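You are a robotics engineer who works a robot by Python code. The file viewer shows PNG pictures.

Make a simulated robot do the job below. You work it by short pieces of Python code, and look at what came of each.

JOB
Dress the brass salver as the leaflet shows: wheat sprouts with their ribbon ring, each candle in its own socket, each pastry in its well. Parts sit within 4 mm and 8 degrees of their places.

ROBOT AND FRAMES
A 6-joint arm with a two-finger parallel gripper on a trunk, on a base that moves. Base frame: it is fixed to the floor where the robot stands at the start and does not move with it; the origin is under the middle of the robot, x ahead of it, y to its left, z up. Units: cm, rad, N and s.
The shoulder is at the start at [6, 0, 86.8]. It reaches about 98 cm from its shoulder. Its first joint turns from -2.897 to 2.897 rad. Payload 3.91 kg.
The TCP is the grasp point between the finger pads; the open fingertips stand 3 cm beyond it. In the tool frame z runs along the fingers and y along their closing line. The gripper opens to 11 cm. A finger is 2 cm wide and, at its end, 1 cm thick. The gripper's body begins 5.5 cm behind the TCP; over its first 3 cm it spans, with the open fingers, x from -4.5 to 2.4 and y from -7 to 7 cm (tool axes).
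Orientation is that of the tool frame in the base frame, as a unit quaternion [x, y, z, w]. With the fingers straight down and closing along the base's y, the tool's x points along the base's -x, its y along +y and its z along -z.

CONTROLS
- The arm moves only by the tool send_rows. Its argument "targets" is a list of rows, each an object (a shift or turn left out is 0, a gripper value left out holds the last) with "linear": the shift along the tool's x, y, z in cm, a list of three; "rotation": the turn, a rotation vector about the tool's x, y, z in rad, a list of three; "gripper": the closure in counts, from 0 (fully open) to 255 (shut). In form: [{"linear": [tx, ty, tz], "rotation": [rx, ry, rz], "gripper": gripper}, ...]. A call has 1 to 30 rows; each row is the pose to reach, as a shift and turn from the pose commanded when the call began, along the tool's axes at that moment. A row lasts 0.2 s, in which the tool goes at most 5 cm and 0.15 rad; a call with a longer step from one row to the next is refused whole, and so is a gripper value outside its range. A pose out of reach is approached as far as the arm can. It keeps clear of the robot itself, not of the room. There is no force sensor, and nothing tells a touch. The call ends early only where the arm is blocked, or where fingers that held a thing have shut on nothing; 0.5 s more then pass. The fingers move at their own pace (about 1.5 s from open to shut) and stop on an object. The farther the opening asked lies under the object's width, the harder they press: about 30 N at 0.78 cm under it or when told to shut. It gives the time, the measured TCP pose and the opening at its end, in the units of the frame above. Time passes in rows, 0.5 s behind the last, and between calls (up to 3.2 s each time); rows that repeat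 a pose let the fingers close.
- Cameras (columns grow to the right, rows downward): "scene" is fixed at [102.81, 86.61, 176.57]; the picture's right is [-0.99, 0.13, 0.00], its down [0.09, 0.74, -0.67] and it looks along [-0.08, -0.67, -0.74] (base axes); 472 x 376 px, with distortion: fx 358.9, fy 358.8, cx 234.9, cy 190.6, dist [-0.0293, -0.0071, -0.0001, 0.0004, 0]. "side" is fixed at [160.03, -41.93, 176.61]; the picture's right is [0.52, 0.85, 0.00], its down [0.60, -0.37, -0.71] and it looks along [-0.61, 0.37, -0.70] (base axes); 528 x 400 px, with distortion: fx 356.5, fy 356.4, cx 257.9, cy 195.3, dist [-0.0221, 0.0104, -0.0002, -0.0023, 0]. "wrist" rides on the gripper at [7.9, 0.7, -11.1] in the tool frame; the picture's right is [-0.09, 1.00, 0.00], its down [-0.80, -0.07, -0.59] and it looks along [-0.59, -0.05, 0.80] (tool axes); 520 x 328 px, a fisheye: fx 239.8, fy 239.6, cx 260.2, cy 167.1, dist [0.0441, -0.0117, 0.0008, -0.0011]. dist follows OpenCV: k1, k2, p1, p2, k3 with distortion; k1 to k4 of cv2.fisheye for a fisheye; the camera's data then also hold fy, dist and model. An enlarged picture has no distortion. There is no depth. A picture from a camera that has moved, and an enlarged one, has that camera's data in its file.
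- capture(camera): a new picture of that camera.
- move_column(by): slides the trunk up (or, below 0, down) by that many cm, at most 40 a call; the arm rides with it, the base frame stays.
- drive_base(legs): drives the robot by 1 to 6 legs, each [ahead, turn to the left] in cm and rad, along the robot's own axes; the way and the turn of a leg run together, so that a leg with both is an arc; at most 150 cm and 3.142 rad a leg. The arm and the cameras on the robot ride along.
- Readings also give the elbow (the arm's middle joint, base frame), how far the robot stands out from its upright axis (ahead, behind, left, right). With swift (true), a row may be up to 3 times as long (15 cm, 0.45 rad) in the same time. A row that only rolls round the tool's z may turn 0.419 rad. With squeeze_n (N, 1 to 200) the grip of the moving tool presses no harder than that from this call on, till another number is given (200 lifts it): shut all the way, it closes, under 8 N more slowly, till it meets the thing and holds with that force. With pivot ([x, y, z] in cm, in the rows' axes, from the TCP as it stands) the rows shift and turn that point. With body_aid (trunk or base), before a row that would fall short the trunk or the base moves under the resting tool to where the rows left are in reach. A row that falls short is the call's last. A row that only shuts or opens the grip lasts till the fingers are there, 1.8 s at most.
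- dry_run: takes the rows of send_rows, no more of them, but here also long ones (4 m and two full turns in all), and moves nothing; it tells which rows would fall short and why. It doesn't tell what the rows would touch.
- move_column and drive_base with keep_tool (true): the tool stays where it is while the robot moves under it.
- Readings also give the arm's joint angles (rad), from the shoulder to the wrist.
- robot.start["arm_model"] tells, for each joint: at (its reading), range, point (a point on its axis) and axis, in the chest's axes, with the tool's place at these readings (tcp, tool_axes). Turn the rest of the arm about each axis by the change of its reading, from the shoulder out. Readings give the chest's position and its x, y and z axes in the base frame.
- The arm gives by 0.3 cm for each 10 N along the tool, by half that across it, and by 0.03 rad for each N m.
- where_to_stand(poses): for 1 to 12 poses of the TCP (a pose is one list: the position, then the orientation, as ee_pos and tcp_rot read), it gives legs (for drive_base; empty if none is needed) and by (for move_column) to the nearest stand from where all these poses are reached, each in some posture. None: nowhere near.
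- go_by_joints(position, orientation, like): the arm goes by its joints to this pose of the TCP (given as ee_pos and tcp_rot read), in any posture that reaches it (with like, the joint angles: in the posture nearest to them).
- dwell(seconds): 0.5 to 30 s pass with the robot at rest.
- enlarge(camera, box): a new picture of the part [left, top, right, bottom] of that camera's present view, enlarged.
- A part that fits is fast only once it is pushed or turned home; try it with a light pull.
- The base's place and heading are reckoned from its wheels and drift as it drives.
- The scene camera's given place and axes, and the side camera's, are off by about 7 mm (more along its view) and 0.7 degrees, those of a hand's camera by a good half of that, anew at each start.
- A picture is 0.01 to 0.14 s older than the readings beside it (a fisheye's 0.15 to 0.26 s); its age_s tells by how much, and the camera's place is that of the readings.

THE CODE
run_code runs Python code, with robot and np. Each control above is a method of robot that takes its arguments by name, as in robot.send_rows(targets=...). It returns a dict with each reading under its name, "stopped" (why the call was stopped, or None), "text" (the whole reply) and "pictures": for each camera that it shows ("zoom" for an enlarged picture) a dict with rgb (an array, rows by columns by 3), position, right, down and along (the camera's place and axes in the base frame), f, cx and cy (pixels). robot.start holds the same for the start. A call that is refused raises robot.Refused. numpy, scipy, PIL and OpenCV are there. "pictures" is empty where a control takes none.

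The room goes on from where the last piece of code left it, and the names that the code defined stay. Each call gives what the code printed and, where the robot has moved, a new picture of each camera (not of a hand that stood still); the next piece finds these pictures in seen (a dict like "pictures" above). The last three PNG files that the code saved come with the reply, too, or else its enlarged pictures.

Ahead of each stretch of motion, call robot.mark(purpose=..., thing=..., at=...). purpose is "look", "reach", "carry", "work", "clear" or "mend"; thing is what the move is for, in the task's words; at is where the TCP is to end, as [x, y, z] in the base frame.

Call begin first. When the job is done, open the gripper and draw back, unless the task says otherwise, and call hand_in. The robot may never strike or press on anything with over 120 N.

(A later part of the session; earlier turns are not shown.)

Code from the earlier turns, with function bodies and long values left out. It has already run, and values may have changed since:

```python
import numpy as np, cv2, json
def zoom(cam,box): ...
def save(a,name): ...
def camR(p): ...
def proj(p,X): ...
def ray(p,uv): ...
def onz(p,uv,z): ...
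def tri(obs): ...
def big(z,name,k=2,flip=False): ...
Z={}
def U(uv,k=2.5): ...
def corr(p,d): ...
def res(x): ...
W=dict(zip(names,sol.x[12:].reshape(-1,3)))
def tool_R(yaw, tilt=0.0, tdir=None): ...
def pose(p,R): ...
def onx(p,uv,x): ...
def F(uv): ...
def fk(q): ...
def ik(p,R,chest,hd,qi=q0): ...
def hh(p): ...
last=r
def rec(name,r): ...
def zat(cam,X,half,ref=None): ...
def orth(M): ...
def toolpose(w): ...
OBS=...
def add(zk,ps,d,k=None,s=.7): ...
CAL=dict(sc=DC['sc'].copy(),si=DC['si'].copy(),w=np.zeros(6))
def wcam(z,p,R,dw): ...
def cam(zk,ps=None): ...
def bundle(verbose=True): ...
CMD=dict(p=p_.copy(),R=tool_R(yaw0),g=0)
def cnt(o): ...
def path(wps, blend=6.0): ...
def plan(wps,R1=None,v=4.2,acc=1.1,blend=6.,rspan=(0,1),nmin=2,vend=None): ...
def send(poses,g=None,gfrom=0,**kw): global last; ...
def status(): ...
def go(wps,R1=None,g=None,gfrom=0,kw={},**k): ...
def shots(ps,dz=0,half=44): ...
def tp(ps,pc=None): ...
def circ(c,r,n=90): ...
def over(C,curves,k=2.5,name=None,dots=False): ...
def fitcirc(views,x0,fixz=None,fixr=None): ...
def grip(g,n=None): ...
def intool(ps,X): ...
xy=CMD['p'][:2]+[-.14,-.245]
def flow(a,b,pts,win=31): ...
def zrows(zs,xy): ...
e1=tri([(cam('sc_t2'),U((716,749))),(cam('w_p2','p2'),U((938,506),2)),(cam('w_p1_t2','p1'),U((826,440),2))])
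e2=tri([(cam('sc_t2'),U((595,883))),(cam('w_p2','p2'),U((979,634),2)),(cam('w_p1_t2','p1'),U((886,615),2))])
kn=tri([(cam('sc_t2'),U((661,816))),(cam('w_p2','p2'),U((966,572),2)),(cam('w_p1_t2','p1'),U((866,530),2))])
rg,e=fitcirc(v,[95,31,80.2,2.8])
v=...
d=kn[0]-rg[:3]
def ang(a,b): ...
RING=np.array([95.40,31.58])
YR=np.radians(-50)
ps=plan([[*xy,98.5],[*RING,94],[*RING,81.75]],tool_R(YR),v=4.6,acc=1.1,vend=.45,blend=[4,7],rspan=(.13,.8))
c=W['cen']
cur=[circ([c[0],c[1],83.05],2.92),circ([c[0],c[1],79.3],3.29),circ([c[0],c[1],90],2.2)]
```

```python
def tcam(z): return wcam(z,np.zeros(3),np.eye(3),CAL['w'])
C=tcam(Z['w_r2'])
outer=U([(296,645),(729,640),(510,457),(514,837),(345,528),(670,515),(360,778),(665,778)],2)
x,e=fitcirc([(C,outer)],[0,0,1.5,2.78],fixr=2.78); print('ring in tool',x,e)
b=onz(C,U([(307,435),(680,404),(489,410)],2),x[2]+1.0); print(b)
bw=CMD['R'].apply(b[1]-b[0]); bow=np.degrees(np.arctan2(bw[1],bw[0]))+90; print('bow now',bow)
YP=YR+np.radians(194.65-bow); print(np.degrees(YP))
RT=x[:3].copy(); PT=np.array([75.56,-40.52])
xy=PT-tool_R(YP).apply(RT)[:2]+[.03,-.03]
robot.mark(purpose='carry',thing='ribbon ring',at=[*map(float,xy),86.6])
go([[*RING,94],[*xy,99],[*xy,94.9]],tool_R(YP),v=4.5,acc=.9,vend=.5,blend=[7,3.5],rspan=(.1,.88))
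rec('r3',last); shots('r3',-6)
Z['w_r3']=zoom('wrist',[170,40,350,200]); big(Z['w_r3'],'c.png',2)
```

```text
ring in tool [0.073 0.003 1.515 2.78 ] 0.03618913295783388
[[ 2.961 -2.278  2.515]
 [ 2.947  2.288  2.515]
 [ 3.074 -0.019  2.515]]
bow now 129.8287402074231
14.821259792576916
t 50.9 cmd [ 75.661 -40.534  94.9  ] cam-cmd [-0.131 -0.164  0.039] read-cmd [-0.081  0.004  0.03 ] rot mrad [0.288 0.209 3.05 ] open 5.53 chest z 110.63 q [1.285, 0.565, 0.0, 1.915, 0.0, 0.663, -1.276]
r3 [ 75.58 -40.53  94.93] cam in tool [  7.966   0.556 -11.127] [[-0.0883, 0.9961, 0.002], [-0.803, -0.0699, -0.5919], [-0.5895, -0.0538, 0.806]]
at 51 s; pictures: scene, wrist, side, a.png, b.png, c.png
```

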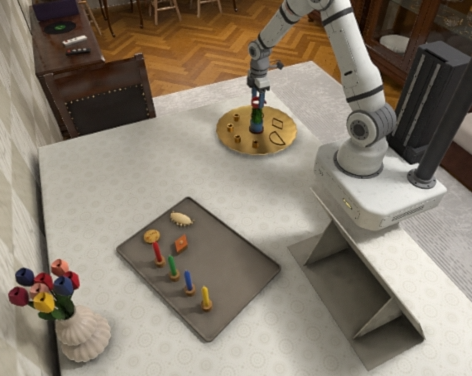

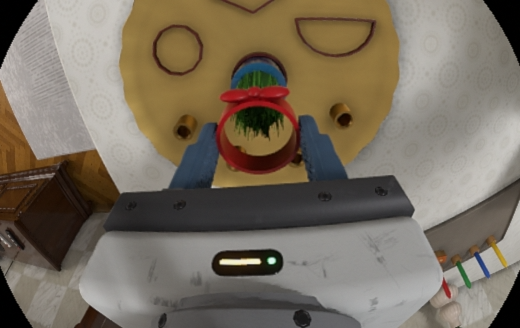

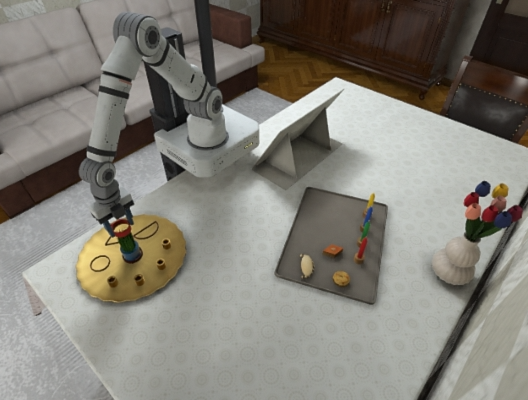

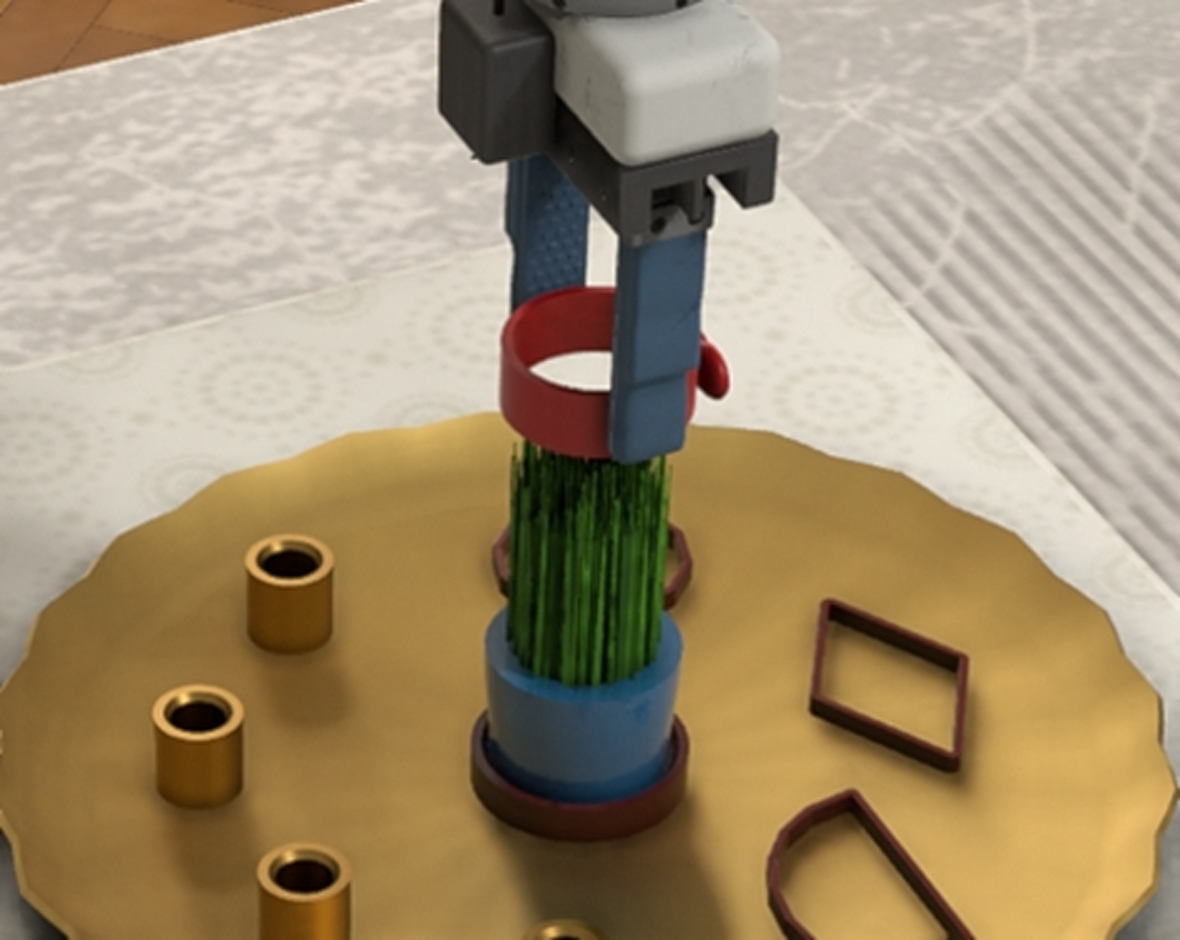

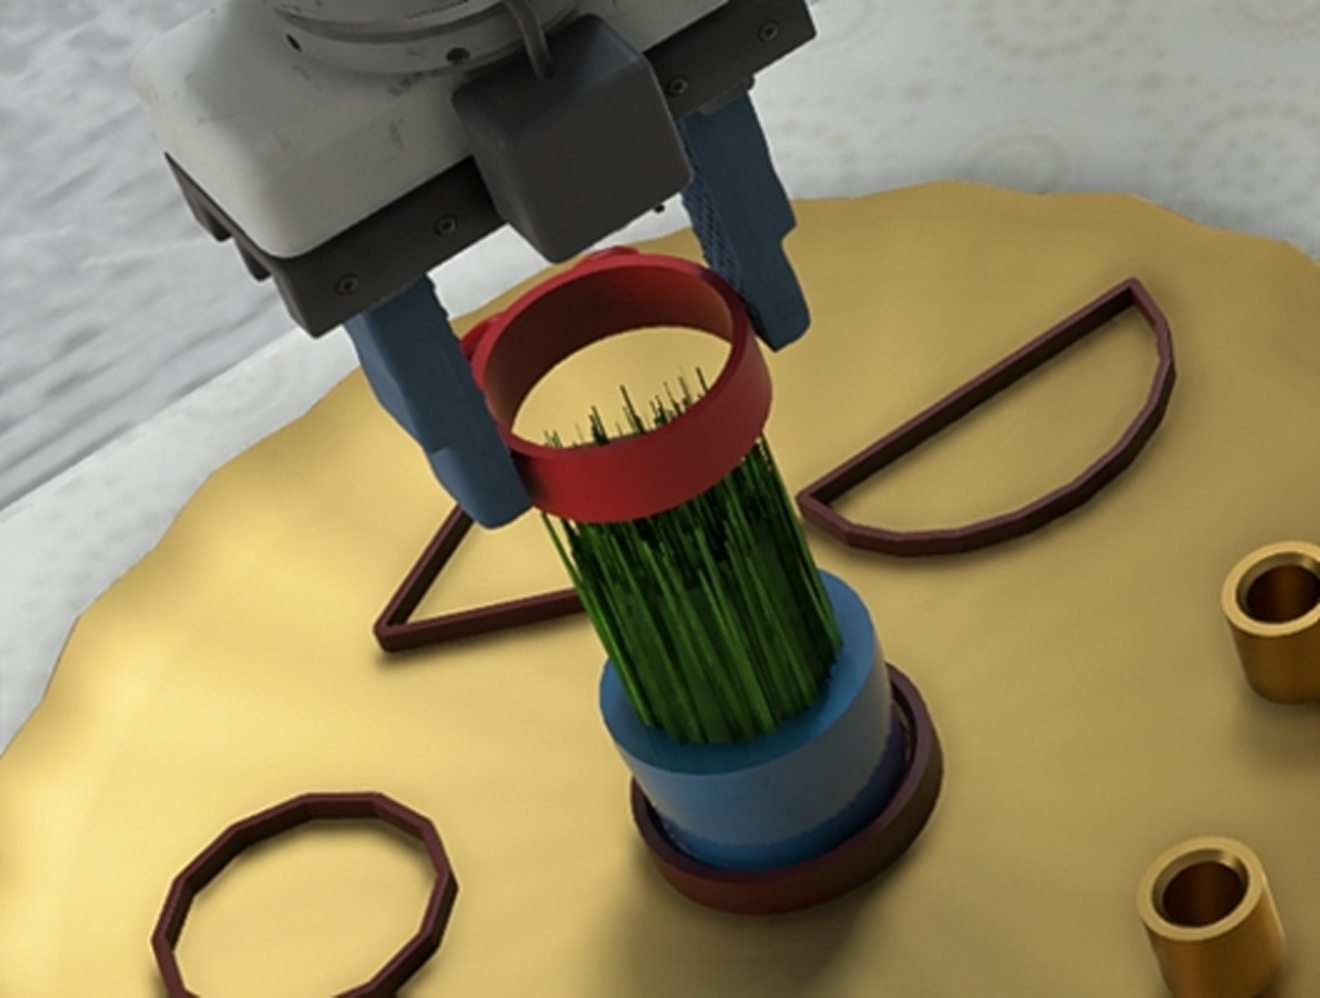

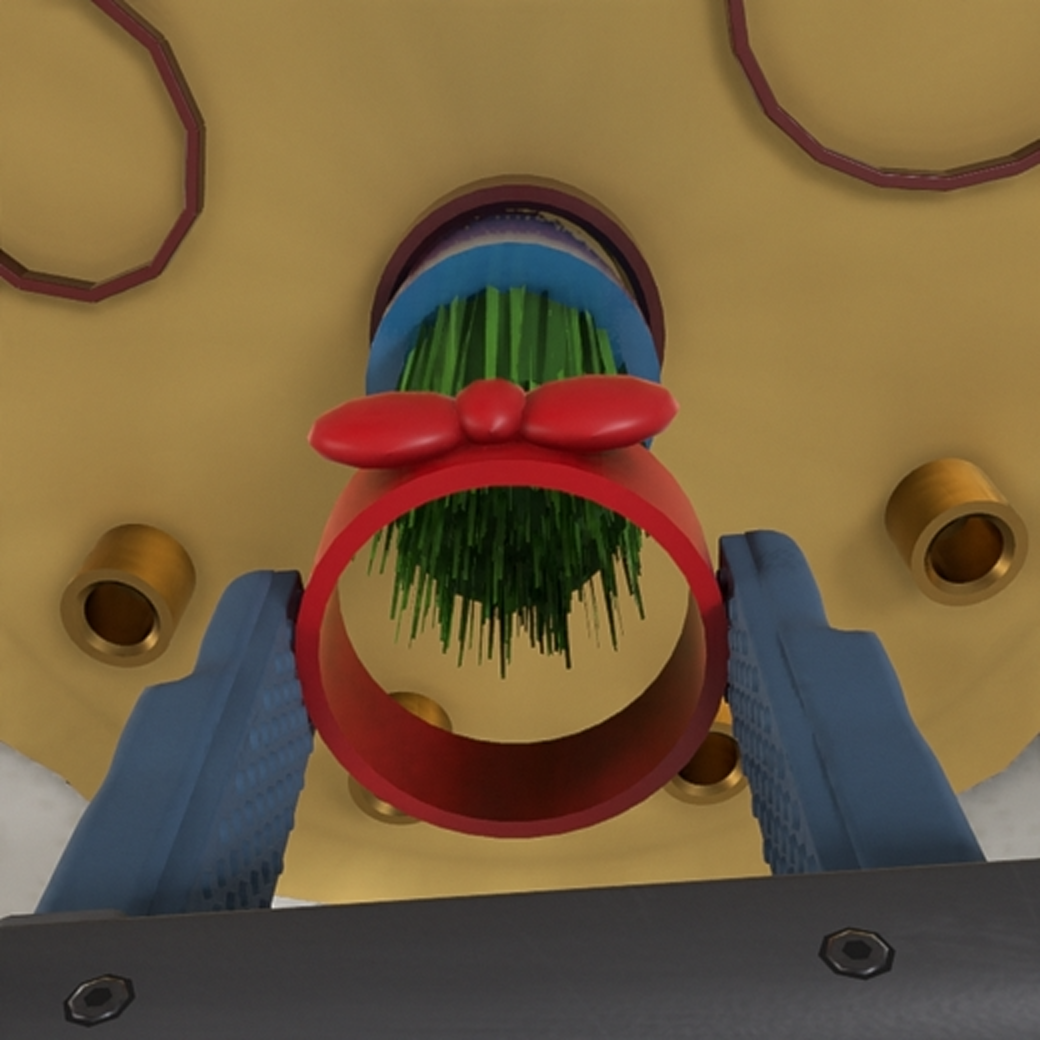

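```python
add('sc_r3','r3',{'Tcpf':(658,222),'Tpf':(610,452)})
add('si_r3','r3',{'Tscr1':(769,31),'Tscr2':(677,86),'Tscr3':(446,225),'Tscr4':(348,284),'Tpf':(774,351)})
add('w_r3','r3',{'sG':(118,616),'sB':(969,552)},s=.8)
bundle()
v=[(cam('w_r3','r3'),U([(366,380),(385,318),(440,263),(510,242),(590,263),(640,312),(661,375)],2)),
   (cam('sc_r3'),U([(485,640),(682,643),(585,700)])),(cam('si_r3'),U([(600,692),(875,635),(705,773)]))]
x,e=fitcirc(v,[75.5,-40.5,83,2.9]); print('pot top',x,e)
p,R=tp('r3'); rc=p+R@(RT+[0,0,2]); print('ring bottom',rc,'off',x[:3]-rc)
over(cam('w_r3','r3'),[circ(x[:3],x[3]),circ([rc[0],rc[1],x[2]],x[3])],2,'c.png');
```

```text
cost 80.9076228430095 314
  big sc_r3 Tpf [-1.574 -3.099]
sc [-1.149 -1.485 -0.597] [-14.833  -2.24   -8.928]
si [-1.009  0.291 -0.208] [-5.069  3.791 -0.545]
w [ 0.074  0.14  -0.999] [ 2.207 -3.168 -1.993]
p0 [-0.703 -0.031 -0.008] [ 1.204  1.022 -4.019]
p1 [-0.07  -0.028  0.083] [-0.174  3.066  0.63 ]
p2 [ 0.015 -0.018  0.013] [-1.159 -1.723 -1.007]
p4 [-0.023  0.047 -0.05 ] [-0.849 -0.109 -0.479]
p7 [ 0.042 -0.021  0.029] [-0.224  2.121 -1.645]
r1 [-0.001 -0.07  -0.014] [-0.059  0.682 -1.003]
r3 [ 0.046  0.094 -0.052] [ 0.759 -0.945 -0.073]
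pot top [ 75.564 -40.577  83.065   2.935] 0.032843759176226506
ring bottom [ 75.533 -40.533  91.368] off [ 0.031 -0.044 -8.303]
at 51 s; pictures: c.png
```

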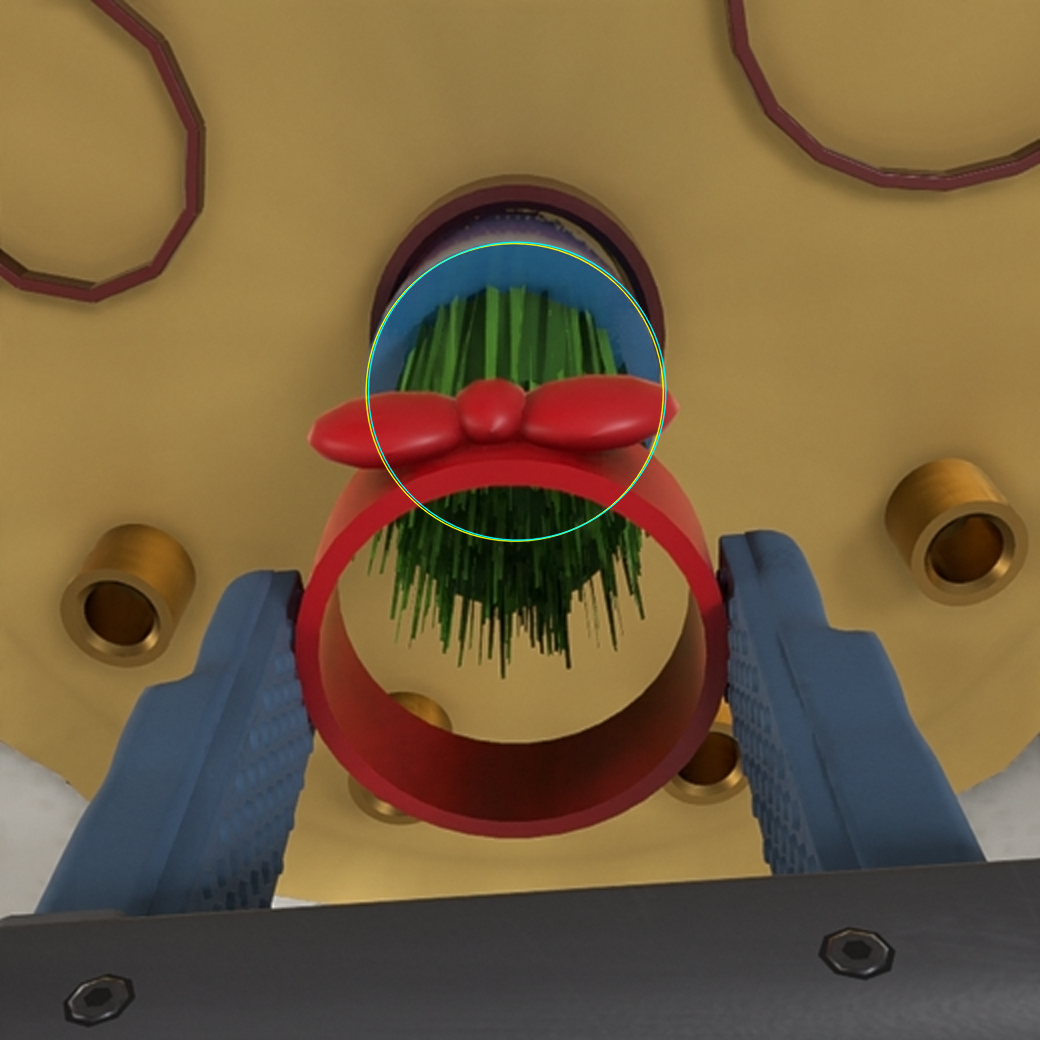

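```python
OBS[:]=[o for o in OBS if not(o[0]=='sc_r3' and o[2]=='Tpf')]
xy=CMD['p'][:2]+[.03,-.03]
go([[*xy,86.2]],v=1.2,acc=.25,vend=.12)
rec('r4',last); shots('r4',-3)
Z['w_r4']=zoom('wrist',[170,40,350,200]); big(Z['w_r4'],'c.png',2)
print(flow(Z['w_r3'],Z['w_r4'],[(245,205),(160,217),(335,203)],15).ravel())
```

```text
t 54.0 cmd [ 75.691 -40.564  86.2  ] cam-cmd [-0.086  0.045  0.321] read-cmd [-0.111 -0.026  0.3  ] rot mrad [ 0.844 -1.284  3.518] open 5.53 chest z 110.65 q [1.285, 0.731, 0.0, 1.916, 0.0, 0.494, -1.276]
r4 [ 75.58 -40.59  86.5 ] cam in tool [  7.852   0.741 -11.126] [[-0.0878, 0.9961, -0.0003], [-0.8019, -0.0709, -0.5932], [-0.591, -0.0518, 0.8051]]
[-0.143 -0.255  2.195 12.976 21.505 22.124]
at 54 s; pictures: scene, wrist, side, a.png, b.png, c.png
```

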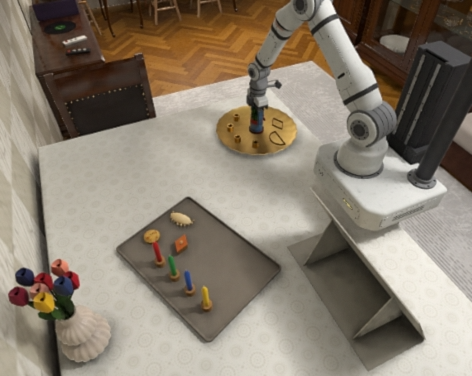

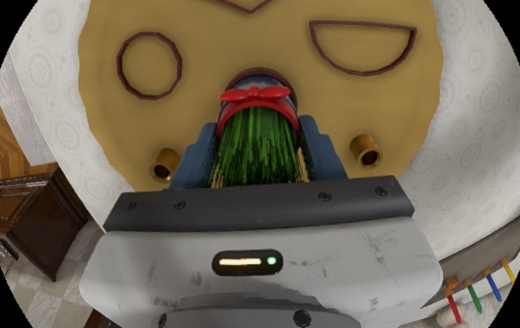

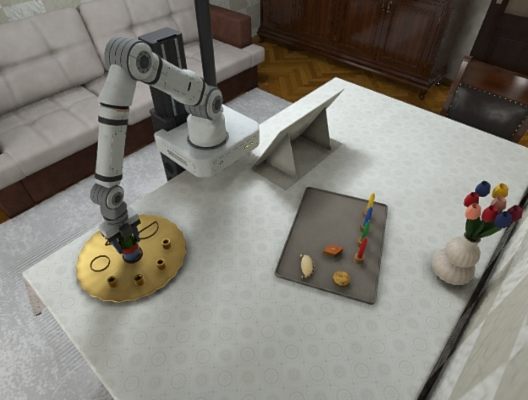

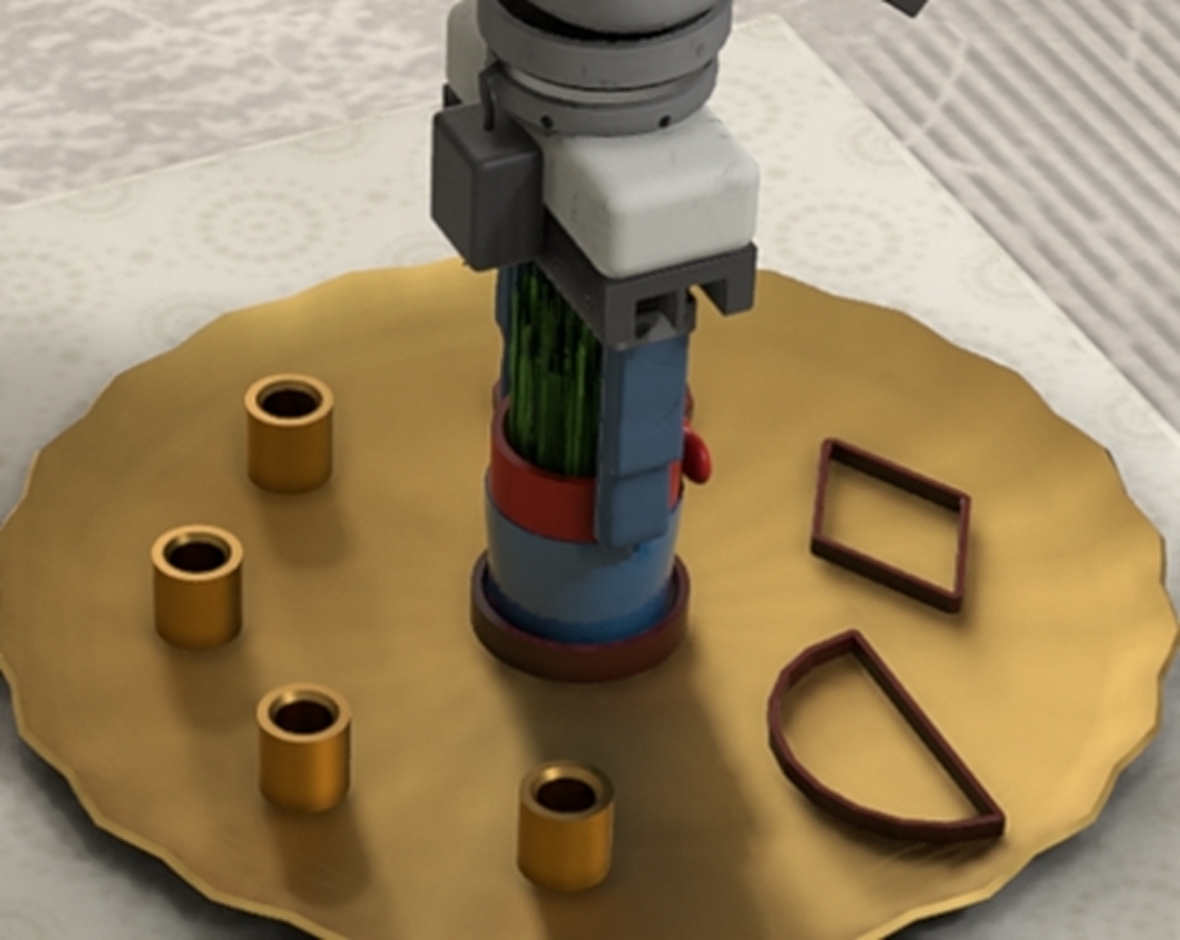

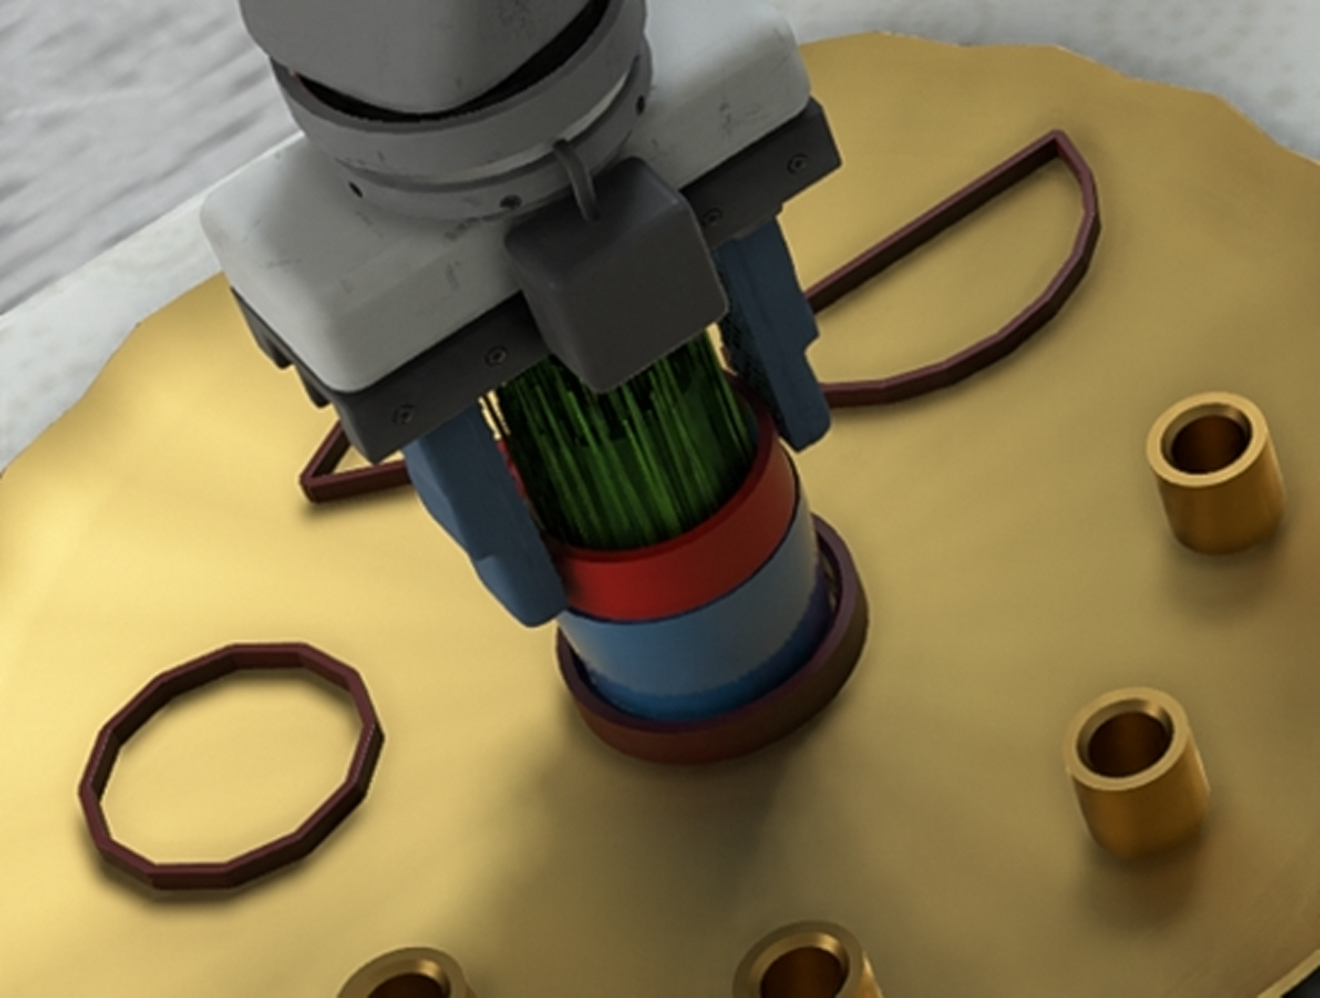

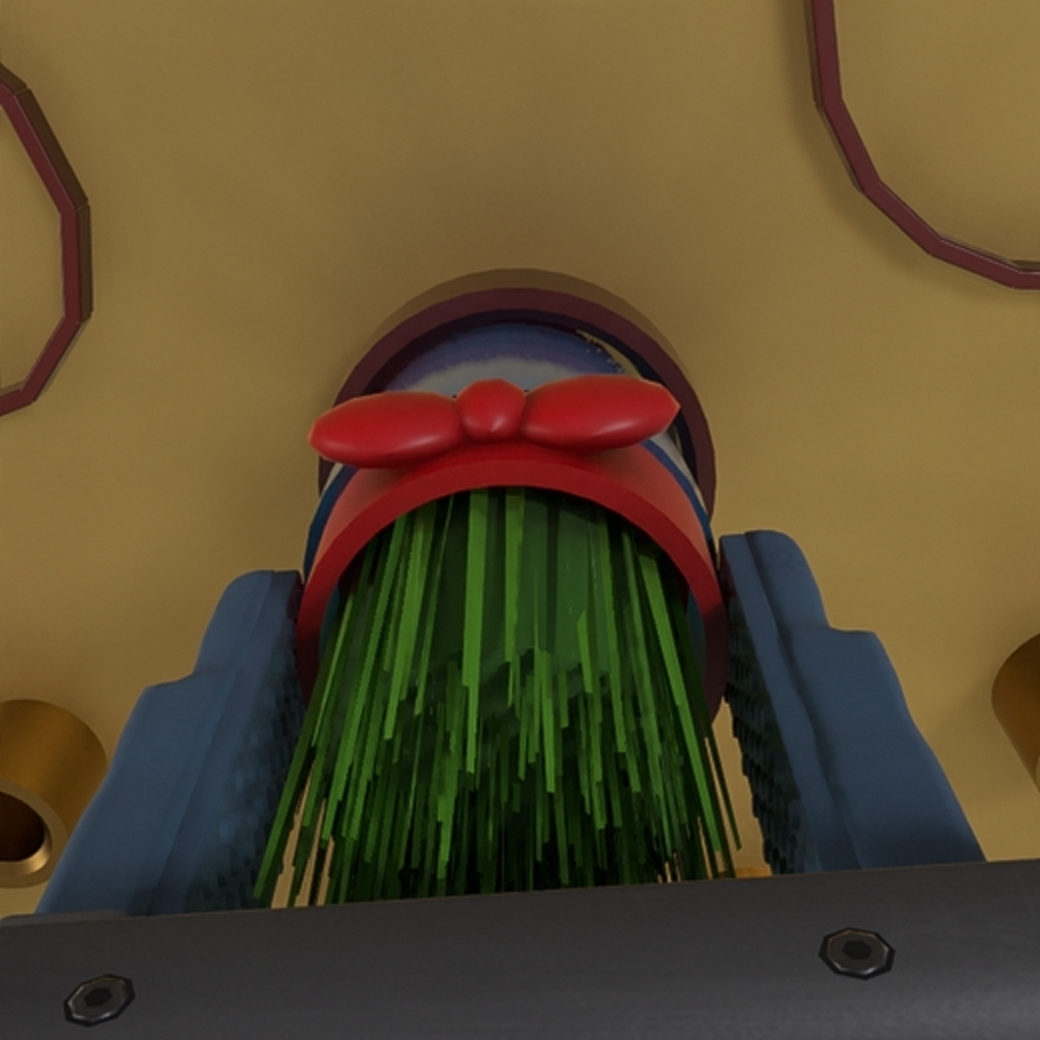

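```python
for k in ['cG','cY','cR','cB','sG','sY','sR','sB','d3b','t1']: print(k,W[k])
def cyl(c,r,zs): return [circ([c[0],c[1],z],r) for z in zs]
cur=[]
for k in ['cG','cY','cR','cB']: cur+=cyl(W[k],1.6,[78.25,80.5])+cyl(W[k],.78,[80.5,88.4])+[W[k][None]]
over(cam('sc_t3'),cur,name='a.png'); over(cam('w_r1_Y','r1'),cur[5:10],2,name='b.png')
cur=cyl(W['sB'],1.25,[78.2,W['sB'][2]])+cyl(W['sB'],.95,[W['sB'][2]])+cyl(W['sB'],.8,[W['sB'][2]-.2])
im=over(cam('w_p7_R','p7'),cur,6); save(im[2400:3120,900:1700],'c.png')
```

```text
cG [112.756  28.052  90.83 ]
cY [103.99   38.882  90.811]
cR [117.144  22.62   90.823]
cB [108.356  33.478  90.824]
sG [ 83.144 -49.084  80.762]
sY [ 86.976 -41.783  80.776]
sR [ 84.889 -33.833  80.776]
sB [ 77.949 -29.344  80.765]
d3b [111.728  20.325  78.262]
t1 [ 65.899 -67.688  77.865]
at 54 s; pictures: a.png, b.png, c.png
```

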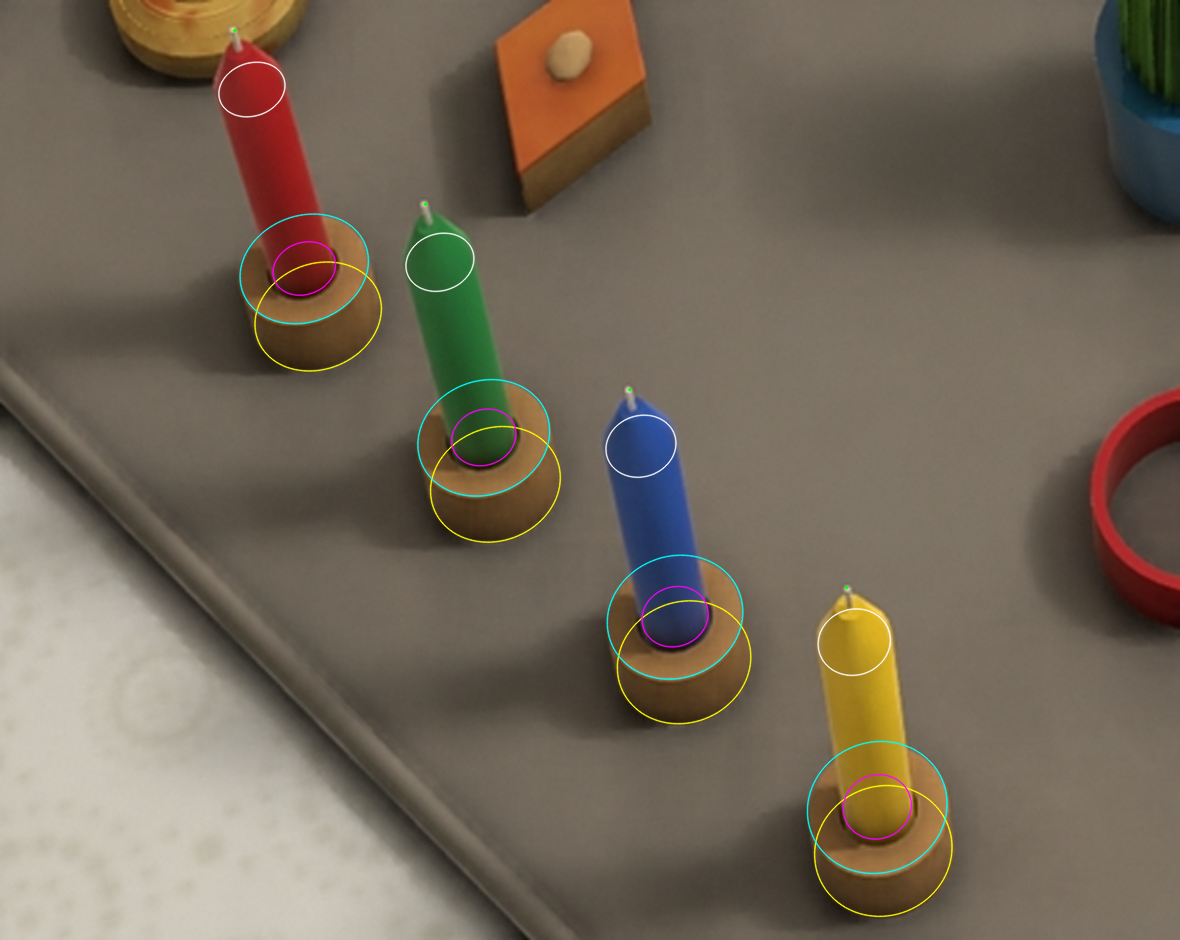

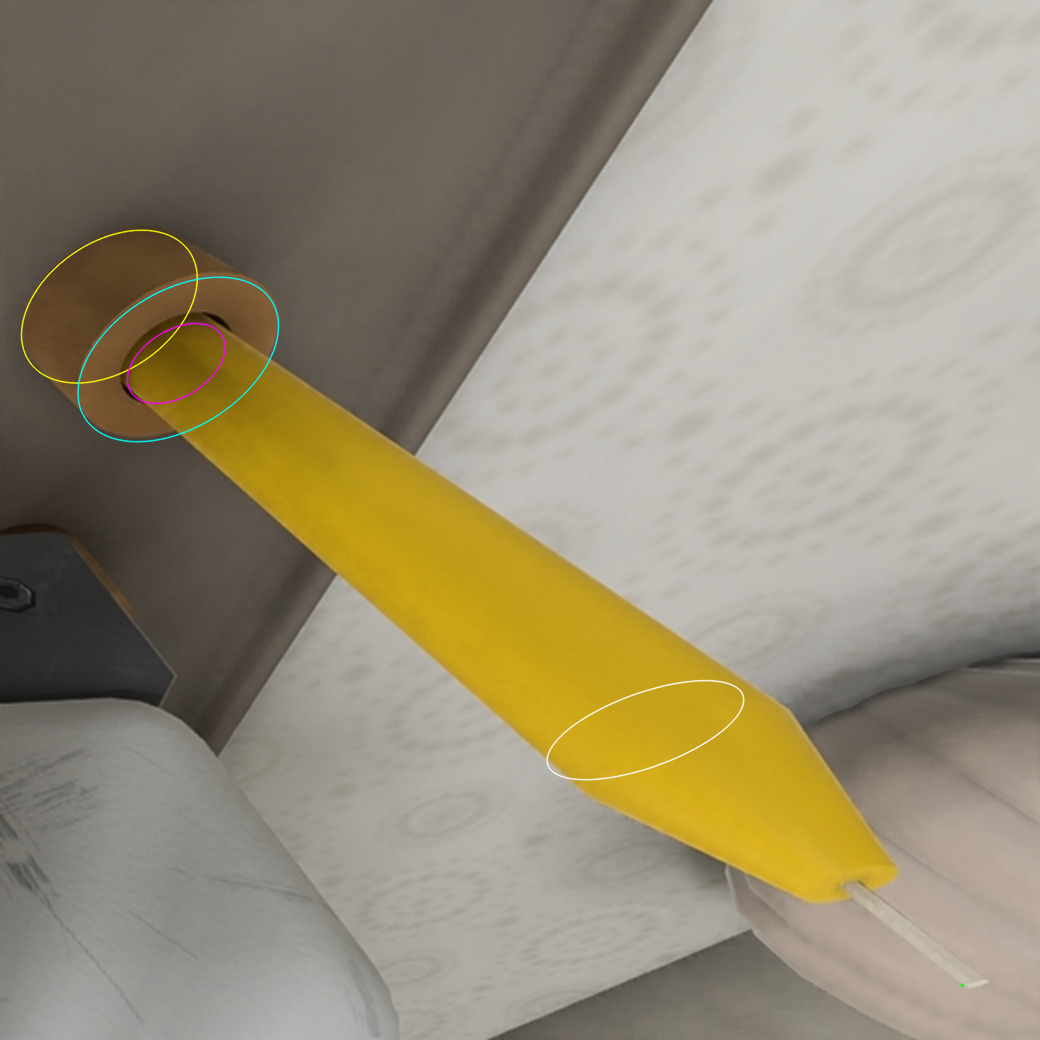

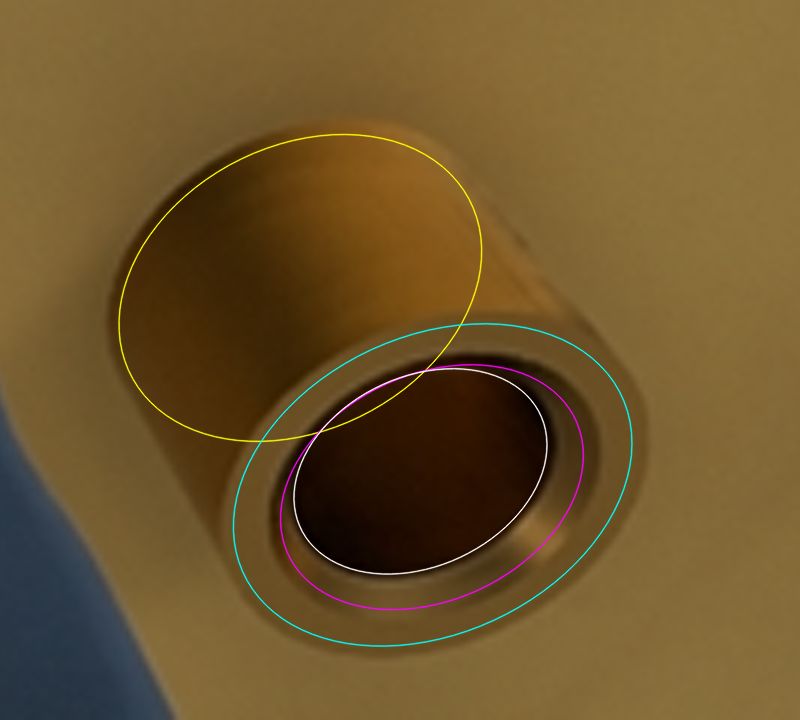

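```python
add('w_r1_Y','r1',{'cY':(972,982)},s=3)
robot.mark(purpose='clear',thing='ribbon ring',at=[*map(float,xy),97.0])
send(zrows([86.5],xy)*1+[],cnt(8)) if False else send([(CMD['p'],CMD['R'])],cnt(8))
ZG=86.2
def reach_candle(key,name):
    c=W[key][:2]; p=CMD['p']
    robot.mark(purpose='reach',thing=name,at=[*map(float,c),ZG])
    ps=plan([[p[0],p[1],98.5],[*c,98.5],[*c,ZG]],v=4.7,acc=1.1,vend=.45,blend=[4,4.5])
    k=next(i for i,(q,_) in enumerate(ps) if q[2]>96)
    send(ps,cnt(4.2),k+1)
reach_candle('cG','green candle')
CB=[210,60,310,190]
rec('g1',last); shots('g1',-1)
Z['w_g1']=zoom('wrist',CB); big(Z['w_g1'],'c.png',2)
over(tcam(Z['w_g1']),cyl([0,0],.8,[5.7,3,0,-2.5])+cyl([0,0],1.6,[5.7]),2,'c.png');
```

```text
t 54.8 cmd [ 75.691 -40.564  86.2  ] cam-cmd [-0.197  0.034  0.064] read-cmd [-0.081  0.044 -0.01 ] rot mrad [ 1.2   -0.318  4.076] open 7.94 chest z 110.63 q [1.285, 0.737, 0.0, 1.916, 0.0, 0.489, -1.276]
t 61.0 cmd [112.756  28.052  86.2  ] cam-cmd [-0.028  0.062  0.02 ] read-cmd [ 0.024 -0.092 -0.04 ] rot mrad [-5.028 -0.799 -1.823] open 4.35 chest z 110.63 q [-0.115, 1.08, 0.0, 1.138, -0.003, 0.927, 0.133]
g1 [112.78  27.96  86.16] cam in tool [  7.937   0.853 -11.143] [[-0.0891, 0.996, -0.0004], [-0.8001, -0.0719, -0.5954], [-0.5931, -0.0528, 0.8034]]
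at 61 s; pictures: scene, wrist, side, a.png, b.png, c.png
```

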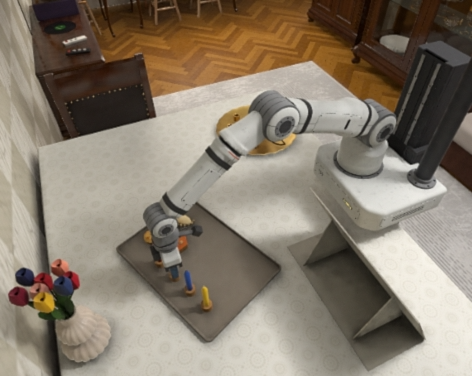

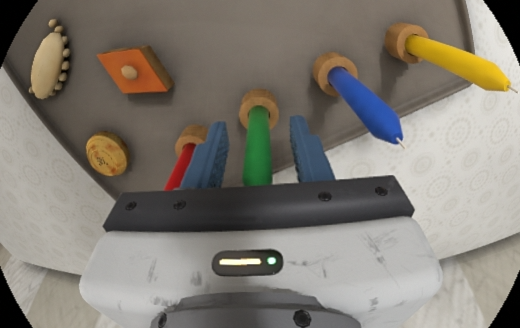

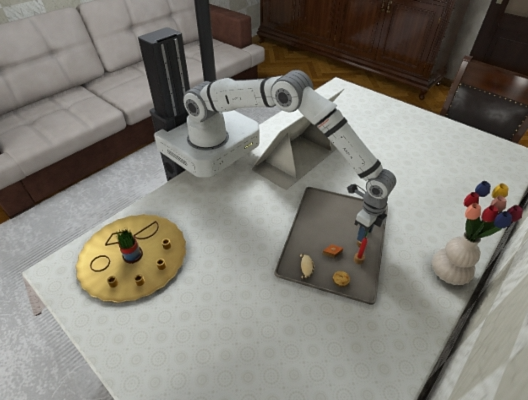

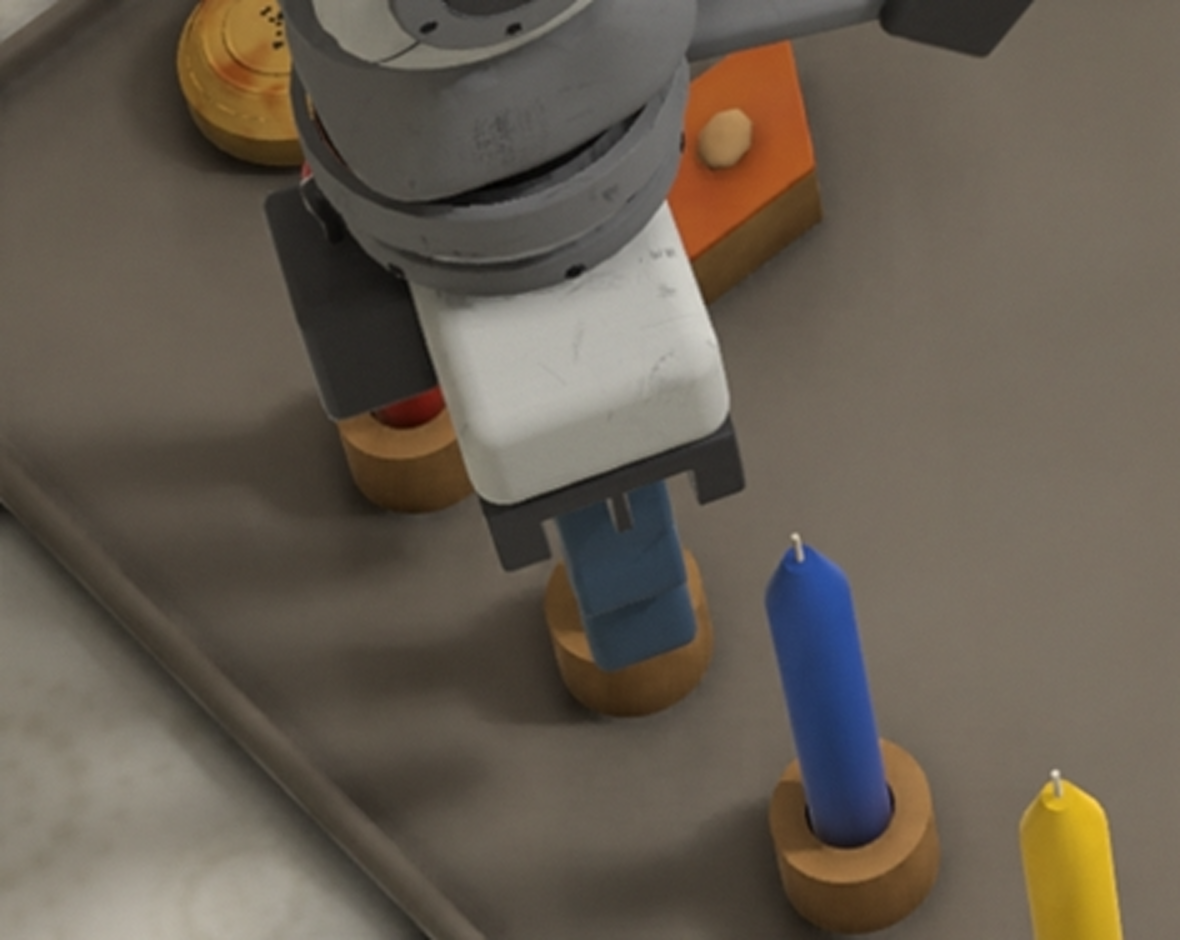

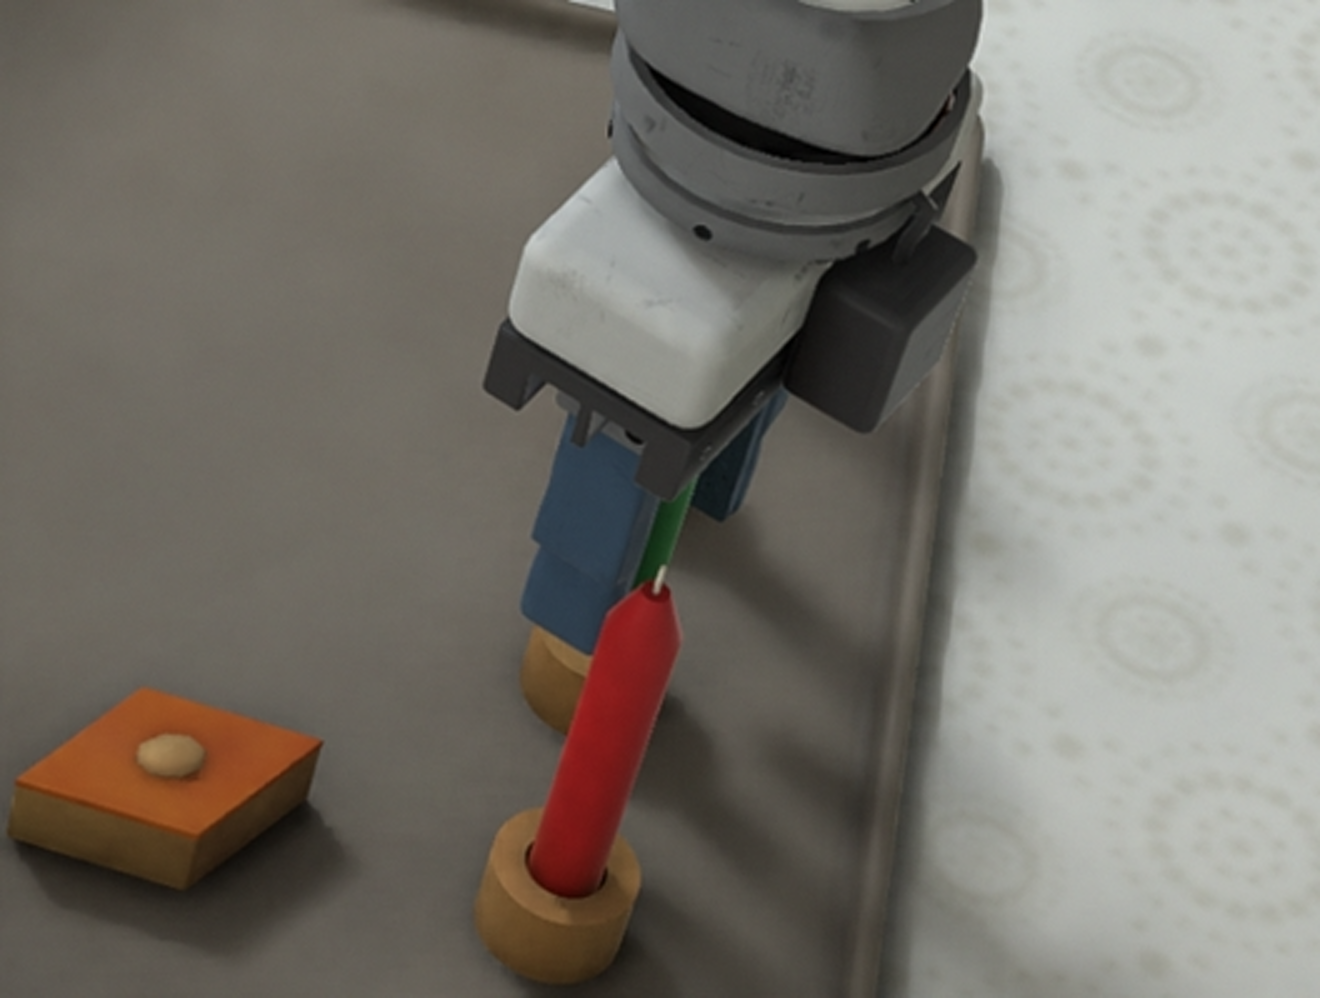

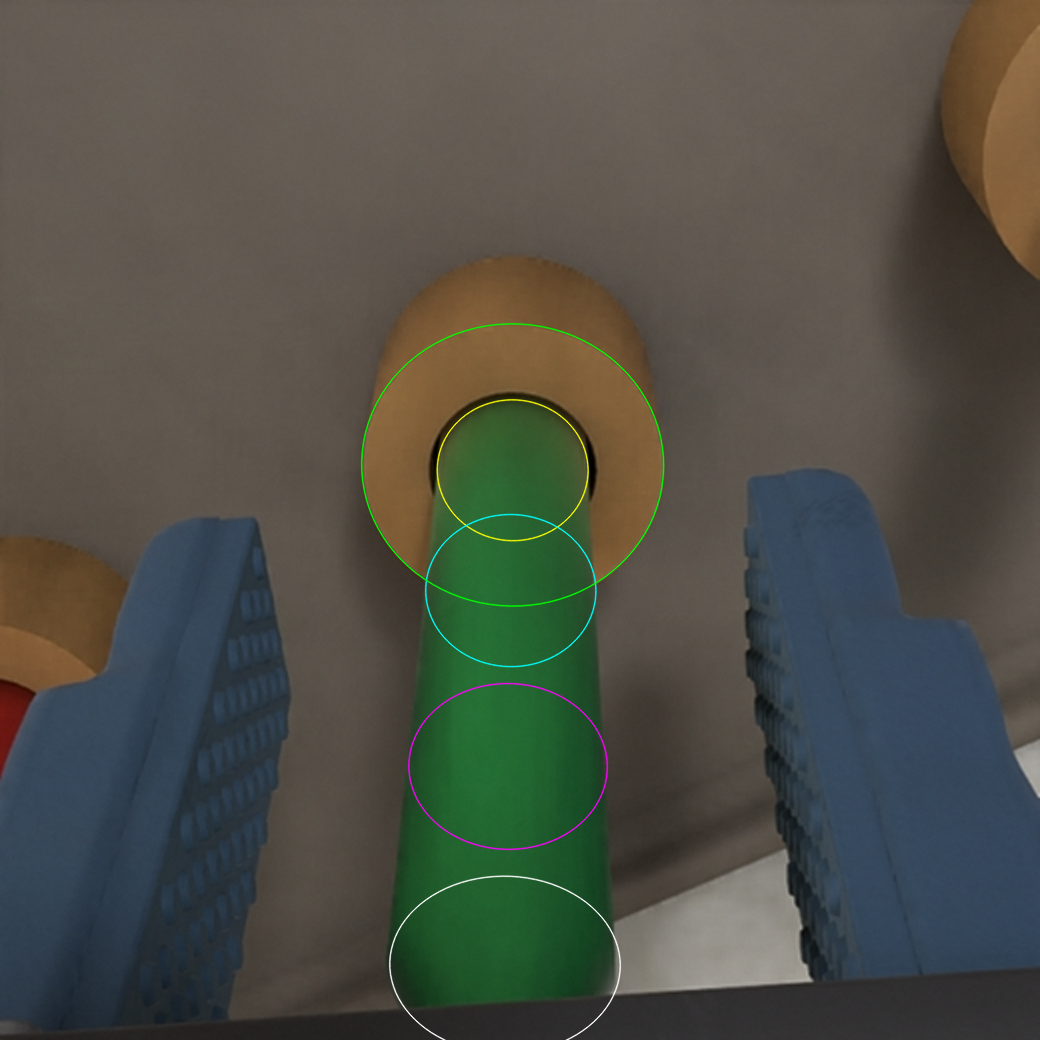

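```python
Z['w_g1_d']=zoom('wrist',[90,38,180,100]); Z['w_g1_r']=zoom('wrist',[80,125,135,182]); Z['w_g1_s']=zoom('wrist',[24,14,78,104])
grip(cnt(.85),7)
Z['w_g2']=zoom('wrist',CB)
def carry_candle(skey,name,off=(.04,-.02)):
    p=CMD['p'].copy(); c=W[skey][:2]+off
    robot.mark(purpose='carry',thing=name,at=[*map(float,c),ZG])
    go([[p[0],p[1],94.5],[*c,94],[*c,89.5]],v=4.6,acc=.8,vend=.5,blend=[4,3.5])
if 1.45<last['opening']<1.75:
    carry_candle('sG','green candle')
    rec('g3',last); shots('g3',-6)
    Z['w_g3']=zoom('wrist',CB)
    over(tcam(Z['w_g3']),cyl([0,0],.8,[7.9,3,0,-2.5]),2,'c.png')
```

```text
t 63.4 cmd [112.756  28.052  86.2  ] cam-cmd [-0.047 -0.011  0.045] read-cmd [-0.026 -0.112 -0.05 ] rot mrad [ 0.977  0.8   -0.552] open 1.55 chest z 110.63 q [-0.113, 1.079, 0.0, 1.143, 0.002, 0.923, 0.127]
t 69.3 cmd [ 83.184 -49.104  89.5  ] cam-cmd [-0.019  0.073  0.113] read-cmd [-0.034  0.004  0.07 ] rot mrad [ 0.227  2.196 -2.209] open 1.55 chest z 110.63 q [1.253, 0.864, 0.0, 1.496, -0.003, 0.785, -1.237]
g3 [ 83.15 -49.1   89.57] cam in tool [  7.842   0.778 -11.16 ] [[-0.0896, 0.996, 0.0018], [-0.8028, -0.0711, -0.5919], [-0.5894, -0.0545, 0.806]]
at 69 s; pictures: scene, wrist, side, a.png, b.png, c.png
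```

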